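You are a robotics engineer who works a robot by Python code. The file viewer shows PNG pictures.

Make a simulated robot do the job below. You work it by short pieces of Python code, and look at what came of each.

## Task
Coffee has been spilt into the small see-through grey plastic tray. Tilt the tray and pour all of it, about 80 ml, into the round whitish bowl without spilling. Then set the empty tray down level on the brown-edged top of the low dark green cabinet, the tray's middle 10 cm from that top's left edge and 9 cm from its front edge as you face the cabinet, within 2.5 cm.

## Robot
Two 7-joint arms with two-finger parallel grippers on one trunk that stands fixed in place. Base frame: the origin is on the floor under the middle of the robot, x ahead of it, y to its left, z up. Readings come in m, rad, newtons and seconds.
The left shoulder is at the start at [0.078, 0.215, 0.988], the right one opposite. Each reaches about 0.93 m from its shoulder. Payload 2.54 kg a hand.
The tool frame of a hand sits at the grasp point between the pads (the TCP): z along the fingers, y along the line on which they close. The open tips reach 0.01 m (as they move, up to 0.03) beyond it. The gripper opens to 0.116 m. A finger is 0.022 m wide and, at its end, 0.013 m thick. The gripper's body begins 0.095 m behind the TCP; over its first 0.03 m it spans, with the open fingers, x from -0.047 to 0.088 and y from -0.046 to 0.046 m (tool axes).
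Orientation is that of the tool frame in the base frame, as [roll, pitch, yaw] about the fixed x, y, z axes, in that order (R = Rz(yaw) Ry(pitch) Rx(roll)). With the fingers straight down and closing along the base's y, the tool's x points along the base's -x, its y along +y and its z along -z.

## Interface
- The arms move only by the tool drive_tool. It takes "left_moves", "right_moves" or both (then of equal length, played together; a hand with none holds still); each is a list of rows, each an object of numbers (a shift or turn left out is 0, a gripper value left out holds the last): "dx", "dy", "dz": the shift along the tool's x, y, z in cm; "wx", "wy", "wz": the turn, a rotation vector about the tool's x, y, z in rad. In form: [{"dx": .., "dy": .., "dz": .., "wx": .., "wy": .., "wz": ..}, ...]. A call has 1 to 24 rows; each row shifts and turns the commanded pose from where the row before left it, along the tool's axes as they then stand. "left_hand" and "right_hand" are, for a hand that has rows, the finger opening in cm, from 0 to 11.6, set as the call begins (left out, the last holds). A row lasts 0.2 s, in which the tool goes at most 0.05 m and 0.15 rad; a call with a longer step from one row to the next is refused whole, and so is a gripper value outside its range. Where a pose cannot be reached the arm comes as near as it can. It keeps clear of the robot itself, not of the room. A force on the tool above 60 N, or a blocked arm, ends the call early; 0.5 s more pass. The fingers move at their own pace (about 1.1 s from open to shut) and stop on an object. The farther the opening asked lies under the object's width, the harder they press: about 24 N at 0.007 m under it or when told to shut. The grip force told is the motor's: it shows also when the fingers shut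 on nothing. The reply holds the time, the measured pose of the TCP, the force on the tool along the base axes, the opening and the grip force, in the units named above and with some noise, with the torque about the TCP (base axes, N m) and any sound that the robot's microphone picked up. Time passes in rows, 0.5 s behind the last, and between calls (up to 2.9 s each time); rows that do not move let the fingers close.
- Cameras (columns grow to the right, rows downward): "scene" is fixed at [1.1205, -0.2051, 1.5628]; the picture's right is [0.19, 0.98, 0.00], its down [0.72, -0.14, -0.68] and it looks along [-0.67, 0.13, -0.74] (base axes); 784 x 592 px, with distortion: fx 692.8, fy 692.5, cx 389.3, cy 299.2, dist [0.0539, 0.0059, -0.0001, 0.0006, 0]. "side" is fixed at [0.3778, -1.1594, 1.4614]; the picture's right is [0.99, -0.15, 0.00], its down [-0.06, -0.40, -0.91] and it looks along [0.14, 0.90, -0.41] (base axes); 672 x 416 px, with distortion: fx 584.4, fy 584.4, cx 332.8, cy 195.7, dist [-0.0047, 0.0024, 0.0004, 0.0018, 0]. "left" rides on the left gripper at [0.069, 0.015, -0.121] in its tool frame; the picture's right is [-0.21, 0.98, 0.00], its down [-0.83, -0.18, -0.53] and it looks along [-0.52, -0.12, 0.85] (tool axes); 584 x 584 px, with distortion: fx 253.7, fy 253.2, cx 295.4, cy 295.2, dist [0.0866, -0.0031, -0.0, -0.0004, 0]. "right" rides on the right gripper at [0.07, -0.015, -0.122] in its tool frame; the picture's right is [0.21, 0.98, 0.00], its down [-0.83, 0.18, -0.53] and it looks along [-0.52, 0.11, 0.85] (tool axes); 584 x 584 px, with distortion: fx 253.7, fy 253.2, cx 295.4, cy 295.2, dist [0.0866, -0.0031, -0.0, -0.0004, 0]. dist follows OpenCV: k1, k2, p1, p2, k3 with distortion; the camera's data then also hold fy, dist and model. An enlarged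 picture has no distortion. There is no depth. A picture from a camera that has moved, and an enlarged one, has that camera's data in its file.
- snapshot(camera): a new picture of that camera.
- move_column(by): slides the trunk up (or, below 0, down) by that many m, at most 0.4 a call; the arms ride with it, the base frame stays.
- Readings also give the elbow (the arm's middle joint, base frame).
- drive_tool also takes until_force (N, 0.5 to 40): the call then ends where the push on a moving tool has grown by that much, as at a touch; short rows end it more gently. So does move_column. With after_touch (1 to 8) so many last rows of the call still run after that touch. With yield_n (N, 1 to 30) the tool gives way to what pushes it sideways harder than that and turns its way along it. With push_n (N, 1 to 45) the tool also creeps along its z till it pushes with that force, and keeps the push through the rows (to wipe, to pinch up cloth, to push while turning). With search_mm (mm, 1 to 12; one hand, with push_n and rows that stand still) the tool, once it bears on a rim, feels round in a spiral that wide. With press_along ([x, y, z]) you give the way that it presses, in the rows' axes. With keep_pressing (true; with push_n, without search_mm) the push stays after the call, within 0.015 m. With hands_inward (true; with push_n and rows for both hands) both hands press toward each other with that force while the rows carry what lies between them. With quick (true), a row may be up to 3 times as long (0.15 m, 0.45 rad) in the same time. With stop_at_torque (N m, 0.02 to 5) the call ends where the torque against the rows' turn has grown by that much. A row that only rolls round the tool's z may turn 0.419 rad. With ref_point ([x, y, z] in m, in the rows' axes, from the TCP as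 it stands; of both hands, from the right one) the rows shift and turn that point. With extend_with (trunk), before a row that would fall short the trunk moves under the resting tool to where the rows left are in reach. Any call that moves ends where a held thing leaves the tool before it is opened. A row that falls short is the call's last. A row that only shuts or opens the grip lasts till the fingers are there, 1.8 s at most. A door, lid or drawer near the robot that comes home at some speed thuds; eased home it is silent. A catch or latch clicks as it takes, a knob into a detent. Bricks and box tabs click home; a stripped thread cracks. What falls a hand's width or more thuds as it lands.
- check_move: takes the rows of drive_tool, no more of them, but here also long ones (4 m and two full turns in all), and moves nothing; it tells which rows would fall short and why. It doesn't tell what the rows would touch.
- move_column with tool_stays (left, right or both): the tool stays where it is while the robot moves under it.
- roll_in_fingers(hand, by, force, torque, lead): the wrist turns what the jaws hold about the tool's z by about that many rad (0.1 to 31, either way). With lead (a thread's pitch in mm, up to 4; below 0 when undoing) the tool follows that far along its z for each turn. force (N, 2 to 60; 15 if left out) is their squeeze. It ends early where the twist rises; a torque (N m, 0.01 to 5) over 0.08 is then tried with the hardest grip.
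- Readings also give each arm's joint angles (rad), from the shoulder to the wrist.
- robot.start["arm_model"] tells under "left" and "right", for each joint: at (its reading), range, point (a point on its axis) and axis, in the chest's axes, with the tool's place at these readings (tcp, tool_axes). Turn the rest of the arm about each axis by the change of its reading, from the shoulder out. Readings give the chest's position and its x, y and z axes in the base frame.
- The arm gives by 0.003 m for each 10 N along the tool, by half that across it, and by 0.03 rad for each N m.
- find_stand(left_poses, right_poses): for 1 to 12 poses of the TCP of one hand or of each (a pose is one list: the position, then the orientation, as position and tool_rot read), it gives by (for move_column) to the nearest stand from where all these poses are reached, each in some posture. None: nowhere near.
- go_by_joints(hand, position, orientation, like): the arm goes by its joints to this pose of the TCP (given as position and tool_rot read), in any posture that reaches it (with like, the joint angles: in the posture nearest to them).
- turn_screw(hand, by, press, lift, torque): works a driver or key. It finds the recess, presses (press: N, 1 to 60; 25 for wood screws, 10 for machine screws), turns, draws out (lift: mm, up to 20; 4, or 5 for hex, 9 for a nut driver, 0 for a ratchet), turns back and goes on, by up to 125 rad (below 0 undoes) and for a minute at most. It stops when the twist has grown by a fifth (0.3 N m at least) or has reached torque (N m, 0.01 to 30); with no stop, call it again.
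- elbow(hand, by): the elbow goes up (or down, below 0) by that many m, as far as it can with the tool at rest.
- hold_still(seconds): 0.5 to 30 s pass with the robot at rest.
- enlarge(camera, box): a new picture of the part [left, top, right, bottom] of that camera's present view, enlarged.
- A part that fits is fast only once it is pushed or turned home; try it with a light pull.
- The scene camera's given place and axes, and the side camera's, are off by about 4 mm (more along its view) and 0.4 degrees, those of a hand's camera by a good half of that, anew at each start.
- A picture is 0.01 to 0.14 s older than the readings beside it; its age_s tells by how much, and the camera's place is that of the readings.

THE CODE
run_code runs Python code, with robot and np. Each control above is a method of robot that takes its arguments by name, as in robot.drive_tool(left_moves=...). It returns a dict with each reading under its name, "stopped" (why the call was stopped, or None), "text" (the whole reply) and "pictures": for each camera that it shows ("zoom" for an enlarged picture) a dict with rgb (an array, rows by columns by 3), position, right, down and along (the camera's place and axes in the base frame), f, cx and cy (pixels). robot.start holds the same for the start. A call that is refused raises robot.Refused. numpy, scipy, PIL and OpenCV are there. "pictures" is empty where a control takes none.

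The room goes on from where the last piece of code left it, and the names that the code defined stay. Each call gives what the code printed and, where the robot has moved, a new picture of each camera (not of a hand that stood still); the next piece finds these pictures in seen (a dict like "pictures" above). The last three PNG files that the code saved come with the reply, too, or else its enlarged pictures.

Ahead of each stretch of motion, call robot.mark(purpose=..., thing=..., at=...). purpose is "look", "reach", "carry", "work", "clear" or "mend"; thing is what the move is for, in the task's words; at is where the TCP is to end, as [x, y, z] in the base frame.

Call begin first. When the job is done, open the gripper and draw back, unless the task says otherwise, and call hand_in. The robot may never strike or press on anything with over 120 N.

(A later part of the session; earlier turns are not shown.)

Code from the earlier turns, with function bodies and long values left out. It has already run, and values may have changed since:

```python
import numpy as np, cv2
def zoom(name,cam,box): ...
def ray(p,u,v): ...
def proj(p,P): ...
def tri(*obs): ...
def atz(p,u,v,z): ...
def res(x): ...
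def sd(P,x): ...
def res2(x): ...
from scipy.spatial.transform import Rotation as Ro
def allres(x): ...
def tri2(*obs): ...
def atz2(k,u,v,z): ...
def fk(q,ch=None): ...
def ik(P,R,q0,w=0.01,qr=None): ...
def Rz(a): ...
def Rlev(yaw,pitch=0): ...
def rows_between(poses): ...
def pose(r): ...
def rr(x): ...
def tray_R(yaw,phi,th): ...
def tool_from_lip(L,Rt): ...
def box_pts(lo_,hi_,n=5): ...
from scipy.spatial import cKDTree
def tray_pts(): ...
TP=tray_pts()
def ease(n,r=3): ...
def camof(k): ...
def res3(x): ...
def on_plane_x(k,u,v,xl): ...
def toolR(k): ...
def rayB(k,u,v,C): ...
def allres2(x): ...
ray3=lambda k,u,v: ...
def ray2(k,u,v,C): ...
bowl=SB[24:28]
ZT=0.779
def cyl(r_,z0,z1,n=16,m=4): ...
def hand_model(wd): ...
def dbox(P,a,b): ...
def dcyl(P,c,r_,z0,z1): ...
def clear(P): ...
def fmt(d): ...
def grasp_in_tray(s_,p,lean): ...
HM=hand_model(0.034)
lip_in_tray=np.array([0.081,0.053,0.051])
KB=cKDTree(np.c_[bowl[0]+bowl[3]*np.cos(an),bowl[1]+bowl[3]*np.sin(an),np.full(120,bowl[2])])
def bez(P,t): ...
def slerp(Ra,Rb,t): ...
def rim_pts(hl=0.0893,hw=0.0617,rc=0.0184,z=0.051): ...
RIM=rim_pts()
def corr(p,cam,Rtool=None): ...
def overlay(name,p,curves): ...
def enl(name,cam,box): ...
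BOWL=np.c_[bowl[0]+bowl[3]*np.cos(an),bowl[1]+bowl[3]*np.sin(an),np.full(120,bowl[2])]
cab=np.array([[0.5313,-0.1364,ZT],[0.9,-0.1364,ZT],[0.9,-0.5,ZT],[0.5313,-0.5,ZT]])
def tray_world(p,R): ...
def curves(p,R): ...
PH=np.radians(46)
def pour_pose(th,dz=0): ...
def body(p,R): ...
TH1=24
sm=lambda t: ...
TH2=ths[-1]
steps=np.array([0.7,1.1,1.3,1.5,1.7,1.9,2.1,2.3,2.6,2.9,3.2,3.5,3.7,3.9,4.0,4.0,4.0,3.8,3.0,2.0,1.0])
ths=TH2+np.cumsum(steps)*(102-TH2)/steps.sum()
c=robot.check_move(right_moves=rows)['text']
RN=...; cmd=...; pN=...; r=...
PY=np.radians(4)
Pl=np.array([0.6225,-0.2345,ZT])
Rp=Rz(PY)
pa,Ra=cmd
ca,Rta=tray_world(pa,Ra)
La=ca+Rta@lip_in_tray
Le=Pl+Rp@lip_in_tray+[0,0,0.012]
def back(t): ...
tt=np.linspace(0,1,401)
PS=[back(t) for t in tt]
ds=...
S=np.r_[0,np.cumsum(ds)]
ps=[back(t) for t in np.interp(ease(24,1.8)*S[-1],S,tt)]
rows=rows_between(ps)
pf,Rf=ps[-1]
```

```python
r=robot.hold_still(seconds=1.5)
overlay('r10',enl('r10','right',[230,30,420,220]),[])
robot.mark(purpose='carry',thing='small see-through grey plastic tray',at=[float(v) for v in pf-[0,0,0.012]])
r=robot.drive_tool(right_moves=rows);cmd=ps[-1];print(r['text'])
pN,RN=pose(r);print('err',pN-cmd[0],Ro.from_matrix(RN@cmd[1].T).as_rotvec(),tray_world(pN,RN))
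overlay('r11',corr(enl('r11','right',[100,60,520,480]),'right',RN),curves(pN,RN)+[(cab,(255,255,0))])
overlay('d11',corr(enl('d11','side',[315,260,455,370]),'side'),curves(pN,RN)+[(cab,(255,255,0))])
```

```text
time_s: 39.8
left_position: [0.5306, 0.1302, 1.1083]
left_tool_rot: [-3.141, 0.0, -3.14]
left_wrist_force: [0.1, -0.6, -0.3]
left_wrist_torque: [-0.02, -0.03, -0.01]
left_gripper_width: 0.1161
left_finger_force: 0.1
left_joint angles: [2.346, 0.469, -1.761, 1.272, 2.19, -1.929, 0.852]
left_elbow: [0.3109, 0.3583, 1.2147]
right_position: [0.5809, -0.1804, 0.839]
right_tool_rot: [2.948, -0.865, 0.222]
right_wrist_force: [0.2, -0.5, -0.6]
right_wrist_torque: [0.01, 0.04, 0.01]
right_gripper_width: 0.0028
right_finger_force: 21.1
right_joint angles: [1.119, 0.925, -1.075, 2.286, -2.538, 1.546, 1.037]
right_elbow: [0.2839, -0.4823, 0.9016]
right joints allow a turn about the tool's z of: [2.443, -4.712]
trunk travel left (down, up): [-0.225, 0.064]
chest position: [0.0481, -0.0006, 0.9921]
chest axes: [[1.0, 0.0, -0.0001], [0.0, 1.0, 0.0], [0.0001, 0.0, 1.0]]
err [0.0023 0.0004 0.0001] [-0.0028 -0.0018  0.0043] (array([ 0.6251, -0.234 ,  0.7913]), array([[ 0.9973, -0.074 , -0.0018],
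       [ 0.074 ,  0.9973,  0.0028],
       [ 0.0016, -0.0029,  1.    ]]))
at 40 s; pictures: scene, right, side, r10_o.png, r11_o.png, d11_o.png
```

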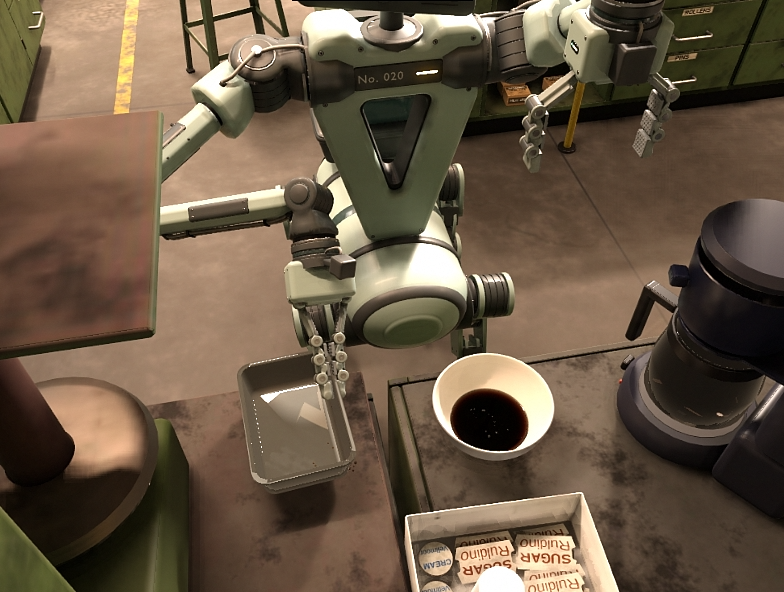

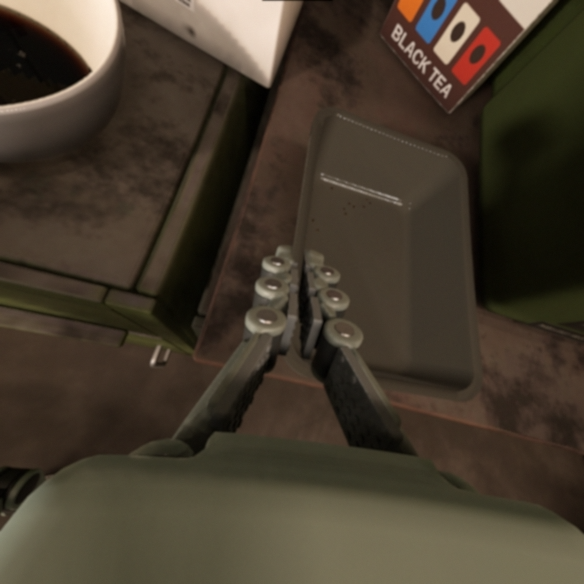

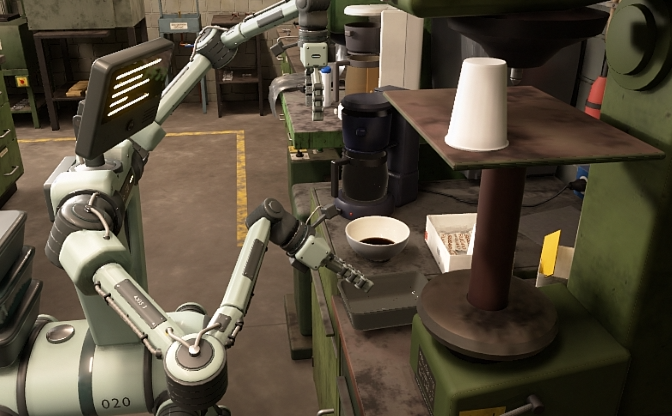

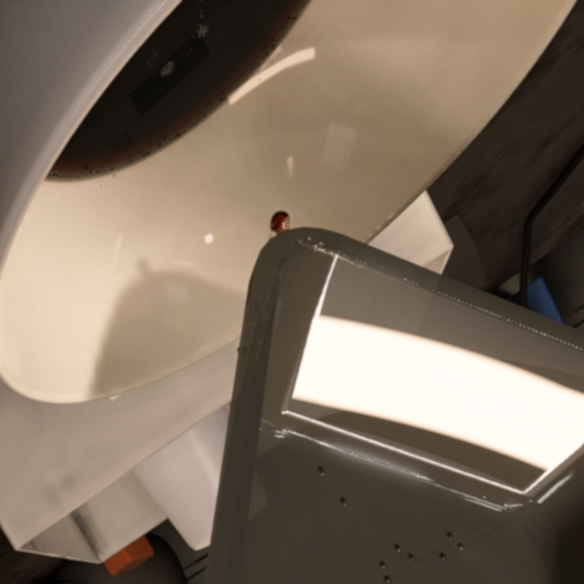

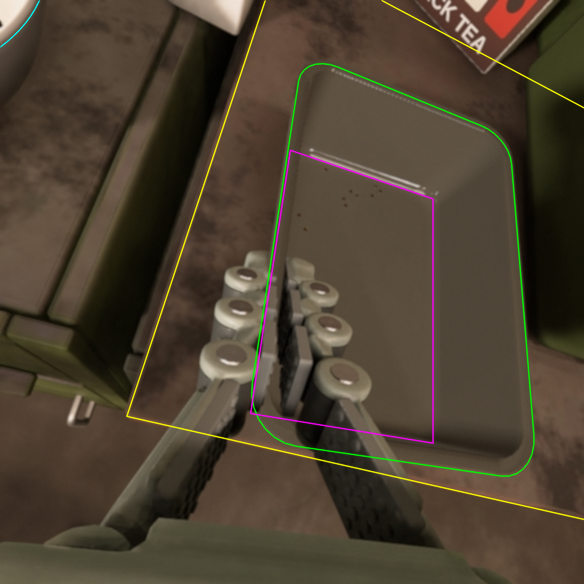

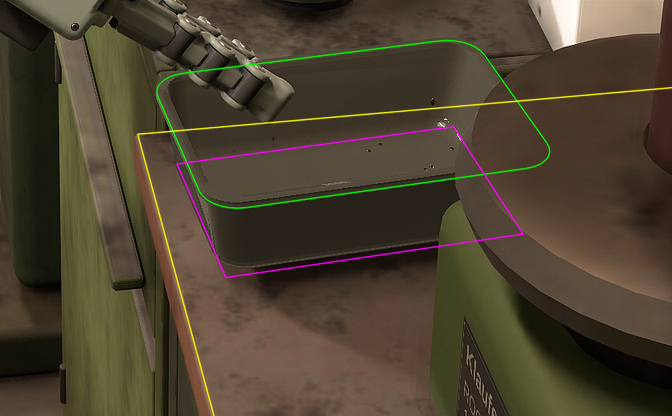

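```python
pa,Ra=cmd
Dn=pa+[-0.003,0,-0.0135]
ps=[(pa+(Dn-pa)*t,Ra) for t in (0,0.3,0.58,0.78,0.91,1)]
robot.mark(purpose='carry',thing='small see-through grey plastic tray',at=[float(v) for v in Dn])
r=robot.drive_tool(right_moves=rows_between(ps),until_force=3);print(r['text'])
pN,RN=pose(r);print(tray_world(pN,RN))
overlay('d12',corr(enl('d12','side',[315,260,455,370]),'side'),[])
```

```text
time_s: 41.1
left_position: [0.5306, 0.1301, 1.1083]
left_tool_rot: [-3.141, 0.0, -3.14]
left_wrist_force: [0.2, 0.6, 0.2]
left_wrist_torque: [0.01, 0.0, 0.01]
left_gripper_width: 0.1161
left_finger_force: 0.0
left_joint angles: [2.346, 0.469, -1.761, 1.272, 2.19, -1.929, 0.852]
left_elbow: [0.3109, 0.3583, 1.2147]
right_position: [0.5765, -0.1811, 0.8252]
right_tool_rot: [2.944, -0.865, 0.223]
right_wrist_force: [-0.7, -0.2, -0.2]
right_wrist_torque: [0.0, 0.02, -0.02]
right_gripper_width: 0.0028
right_finger_force: 21.1
right_joint angles: [1.087, 0.934, -1.091, 2.295, -2.573, 1.531, 1.051]
right_elbow: [0.278, -0.4872, 0.8939]
right joints allow a turn about the tool's z of: [2.443, -4.712]
trunk travel left (down, up): [-0.225, 0.064]
chest position: [0.0481, -0.0006, 0.9921]
chest axes: [[1.0, 0.0, 0.0], [0.0, 1.0, 0.0], [0.0, 0.0, 1.0]]
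(array([ 0.6206, -0.235 ,  0.7777]), array([[ 0.9974, -0.072 , -0.0024],
       [ 0.072 ,  0.9974,  0.0053],
       [ 0.002 , -0.0055,  1.    ]]))
at 41 s; pictures: scene, right, side, d12_o.png
```

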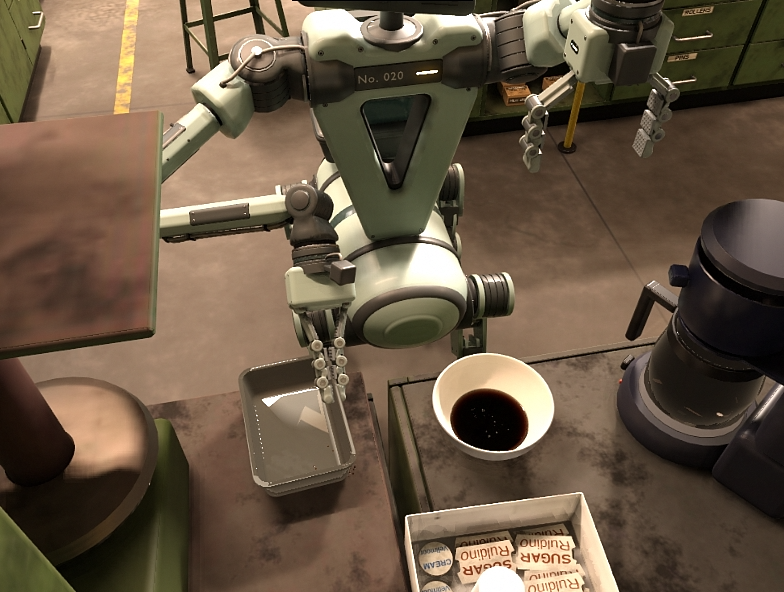

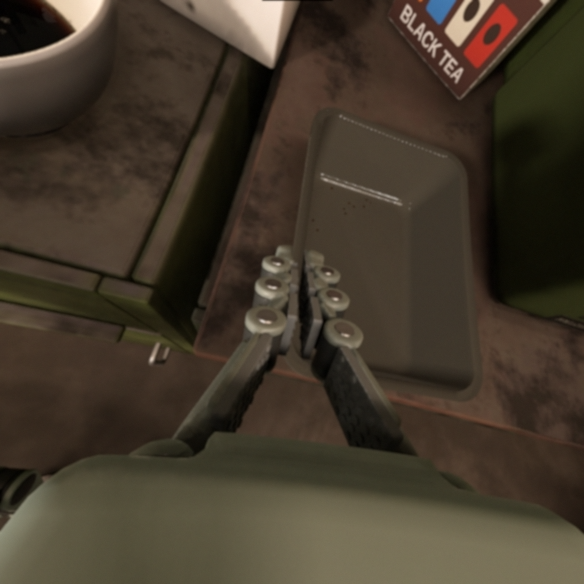

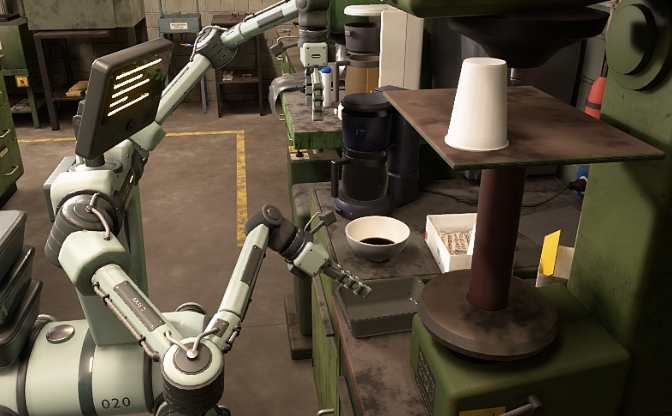

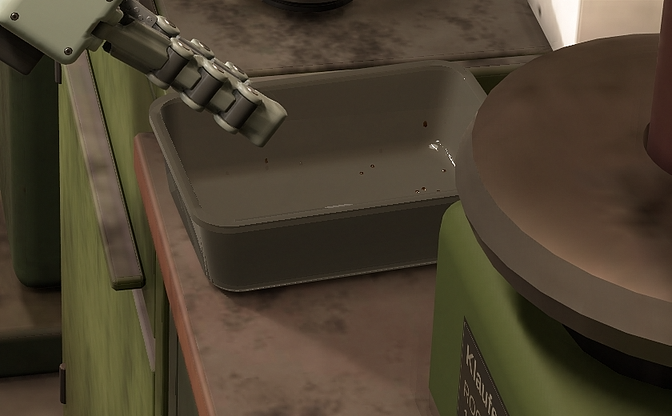

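```python
cmd=ps[-1];pa,Ra=cmd
ps=[(pa+np.array([0,0,-0.001*i]),Ra) for i in range(5)]
robot.mark(purpose='carry',thing='small see-through grey plastic tray',at=[float(v) for v in ps[-1][0]])
r=robot.drive_tool(right_moves=rows_between(ps),until_force=2);print(r['text'])
pN,RN=pose(r);print(tray_world(pN,RN))
```

```text
time_s: 42.1
left_position: [0.5305, 0.1302, 1.1083]
left_tool_rot: [-3.141, 0.0, -3.14]
left_wrist_force: [-0.4, -0.5, 0.1]
left_wrist_torque: [-0.05, -0.03, 0.01]
left_gripper_width: 0.1161
left_finger_force: 0.1
left_joint angles: [2.346, 0.469, -1.761, 1.272, 2.19, -1.929, 0.852]
left_elbow: [0.3109, 0.3583, 1.2147]
right_position: [0.5752, -0.181, 0.8265]
right_tool_rot: [2.944, -0.865, 0.223]
right_wrist_force: [0.2, -0.3, 1.6]
right_wrist_torque: [0.02, 0.06, -0.01]
right_gripper_width: 0.0028
right_finger_force: 21.4
right_joint angles: [1.089, 0.93, -1.091, 2.295, -2.573, 1.532, 1.051]
right_elbow: [0.2791, -0.4836, 0.897]
right joints allow a turn about the tool's z of: [2.443, -4.712]
trunk travel left (down, up): [-0.228, 0.061]
chest position: [0.0481, -0.0006, 0.9921]
chest axes: [[1.0, 0.0, 0.0], [0.0, 1.0, 0.0], [0.0, 0.0, 1.0]]
stopped in row 2 (right hand): the force on the tool changed by as much as was asked; the commanded pose now lies on the row's line, as far along as the tool got
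(array([ 0.6193, -0.2349,  0.779 ]), array([[ 0.9974, -0.072 , -0.0024],
       [ 0.072 ,  0.9974,  0.0053],
       [ 0.002 , -0.0055,  1.    ]]))
at 42 s; pictures: scene, side
```

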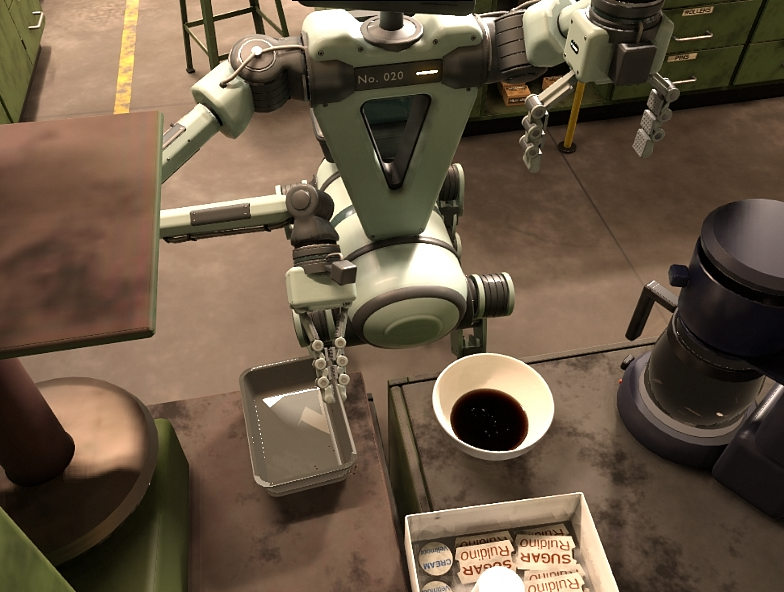

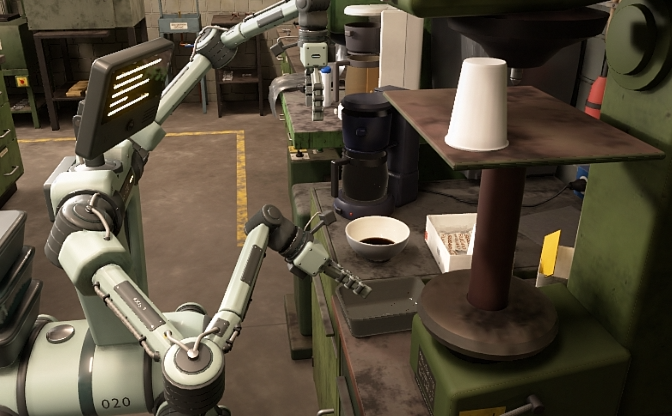

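```python
pa,Ra=pose(r)
En=pa-Ra[:,2]*0.055+[0,-0.01,0.10]
ps=[(bez([pa,pa-Ra[:,2]*0.035+[0,0,0.03],En],t),Ra) for t in ease(9,2.5)]
cT,RtT=tray_world(pa,Ra);KT=cKDTree(TP@RtT.T+cT)
print([round(KT.query(hand_model(0.04)@R.T+p)[0].min()*100,1) for p,R in ps],fmt(clear(HM@Ra.T+En)))
rows=rows_between(ps);c=robot.check_move(right_moves=rows)['text'];print(c)
if c.startswith('every'):
    robot.mark(purpose='clear',thing='small see-through grey plastic tray',at=[float(v) for v in En])
    r=robot.drive_tool(right_moves=[{}],right_hand=4.0);print(r['right_gripper_width'],r['stopped'])
    if r['right_gripper_width']>0.03:
        r=robot.drive_tool(right_moves=rows);print(r['text'])
    pN,RN=pose(r)
    cvs=[(RIM@Rz(0.072).T+[0.6193,-0.2349,ZT],(0,255,0)),(BOWL,(0,255,255)),(cab,(255,255,0))]
    overlay('r13',corr(enl('r13','right',[100,100,480,480]),'right',RN),cvs)
    overlay('s13',corr(enl('s13','scene',[200,320,600,592]),'scene'),cvs)
    overlay('d13',corr(enl('d13','side',[305,200,485,370]),'side'),[])
```

```text
[np.float64(1.5), np.float64(1.5), np.float64(1.4), np.float64(1.2), np.float64(2.0), np.float64(3.8), np.float64(5.8), np.float64(8.0), np.float64(9.5), np.float64(10.2)] base 17.7 round 18.4 sq 19.0 box 24.5 coffee 35.6 left 19.4 top 15.2
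every row is in reach
0.0399 None
time_s: 45.4
left_position: [0.5306, 0.1301, 1.1083]
left_tool_rot: [-3.141, 0.0, -3.14]
left_wrist_force: [0.1, -1.1, 0.6]
left_wrist_torque: [-0.01, 0.02, -0.01]
left_gripper_width: 0.1161
left_finger_force: 0.0
left_joint angles: [2.344, 0.469, -1.761, 1.272, 2.19, -1.929, 0.852]
left_elbow: [0.3109, 0.3583, 1.2147]
right_position: [0.5354, -0.1897, 0.9614]
right_tool_rot: [2.944, -0.864, 0.223]
right_wrist_force: [0.0, -0.5, 0.0]
right_wrist_torque: [-0.04, 0.01, 0.03]
right_gripper_width: 0.0399
right_finger_force: 0.1
right_joint angles: [1.344, 0.909, -0.871, 2.354, -2.199, 1.808, 0.997]
right_elbow: [0.3033, -0.4854, 0.9521]
right joints allow a turn about the tool's z of: [2.094, -4.189]
trunk travel left (down, up): [-0.228, 0.061]
chest position: [0.0481, -0.0006, 0.9921]
chest axes: [[1.0, 0.0, 0.0], [0.0, 1.0, 0.0], [0.0, 0.0, 1.0]]
at 45 s; pictures: scene, right, side, r13_o.png, s13_o.png, d13_o.png
```

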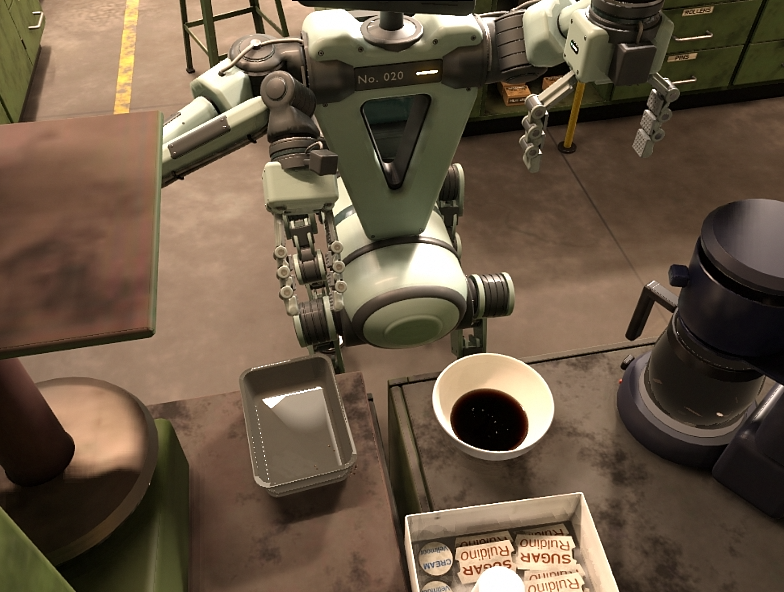

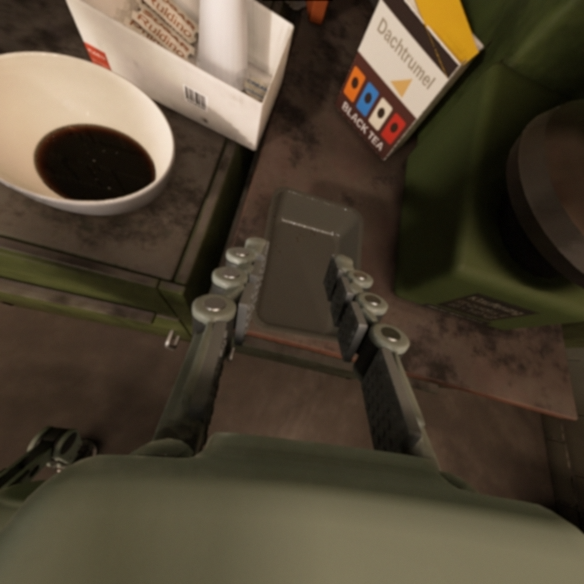

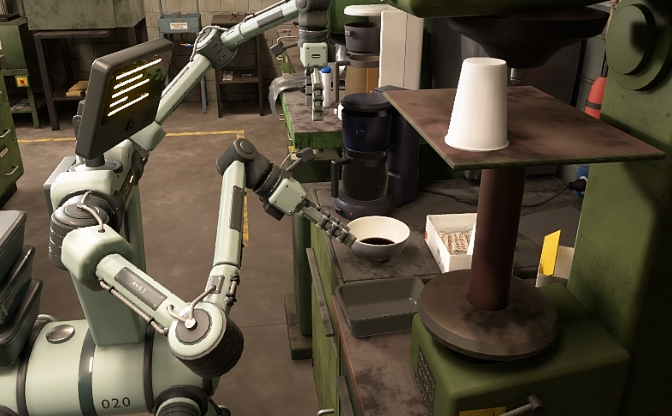

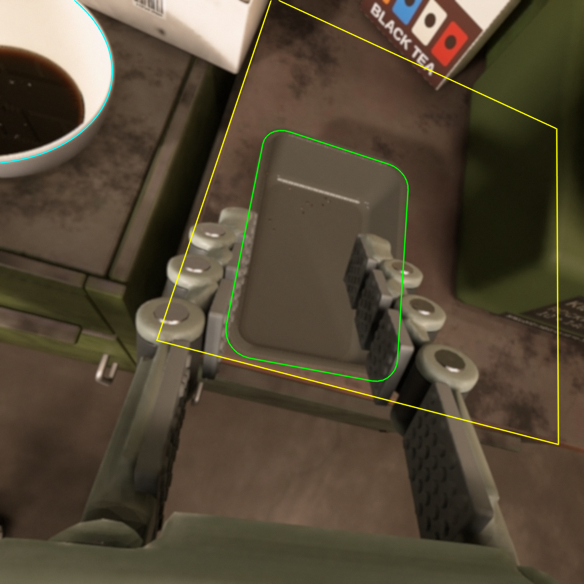

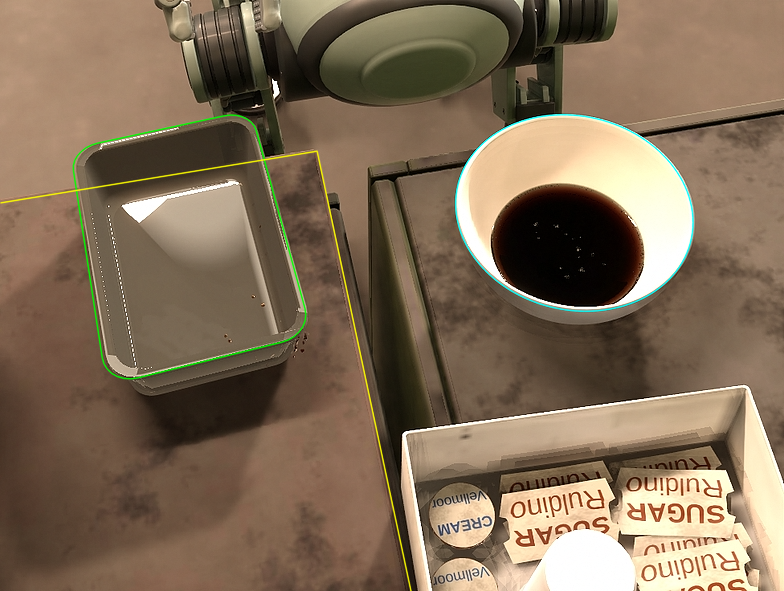

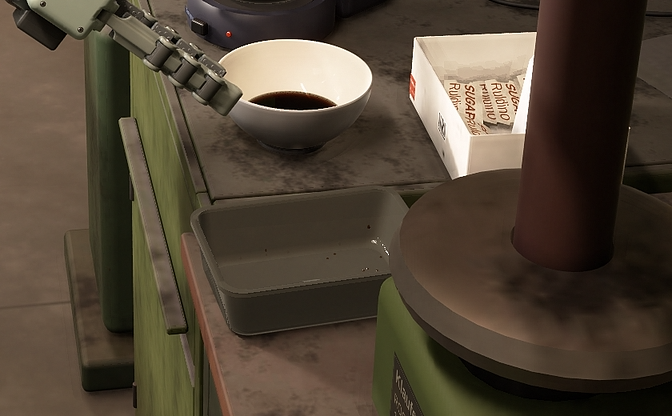

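```python
overlay('s14',enl('s14','scene',[295,435,405,520]),[])
overlay('l14',enl('l14','left',[130,190,340,400]),[])
p=enl('s15','scene',[400,335,590,485]);overlay('s15',p,[])
im=p['rgb'].astype(int);m=((im.sum(2)<200)).astype(np.uint8)
n,lab,st,cen=cv2.connectedComponentsWithStats(m)
uv=proj(corr(p,'scene'),[[bowl[0],bowl[1],0.81]])[0].astype(int)
k=np.bincount(lab[uv[1]-10:uv[1]+10,uv[0]-10:uv[0]+10].ravel()).argmax()
x,y,w_,h_,_=st[k];print(st[k])
c=tri2(('s15',x+w_/2,y+w_*0.41),('left',248.5,272))[0]
dist=(np.array([bowl[0],bowl[1],0.81])-p['position'])@p['along'];R_=w_/2/p['f']*dist
print('surface radius',R_,'centre',c)
```

```text
[  216   214   308   245 57624]
surface radius 0.04996899994117158 centre [0.6572 0.0087 0.7994]
at 45 s; pictures: s14_o.png, l14_o.png, s15_o.png
```

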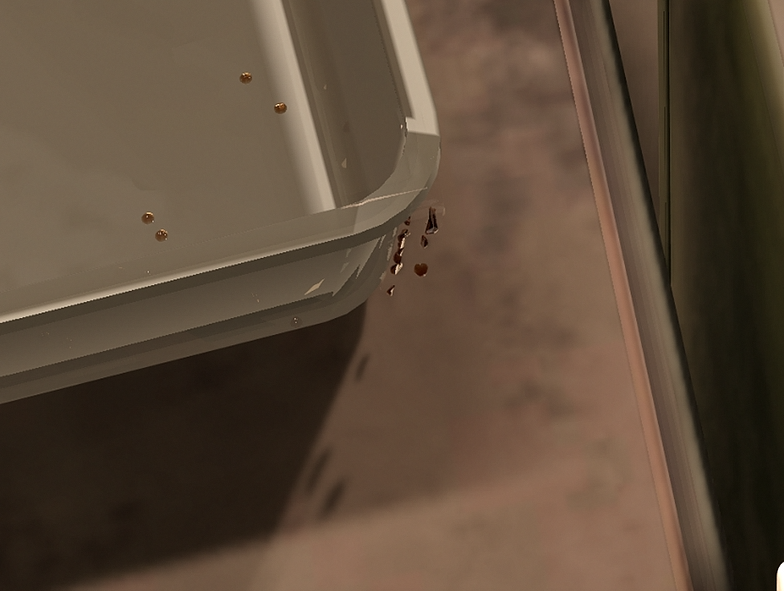

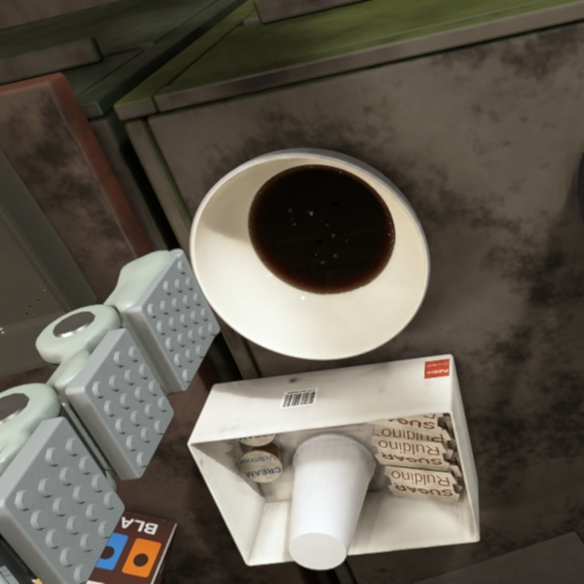

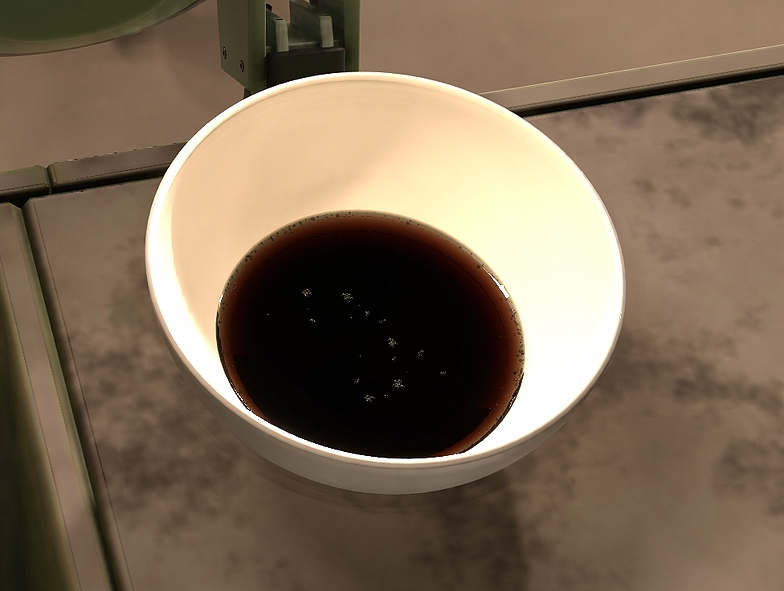

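Request:
hand_in()

```text
Handed in.
```

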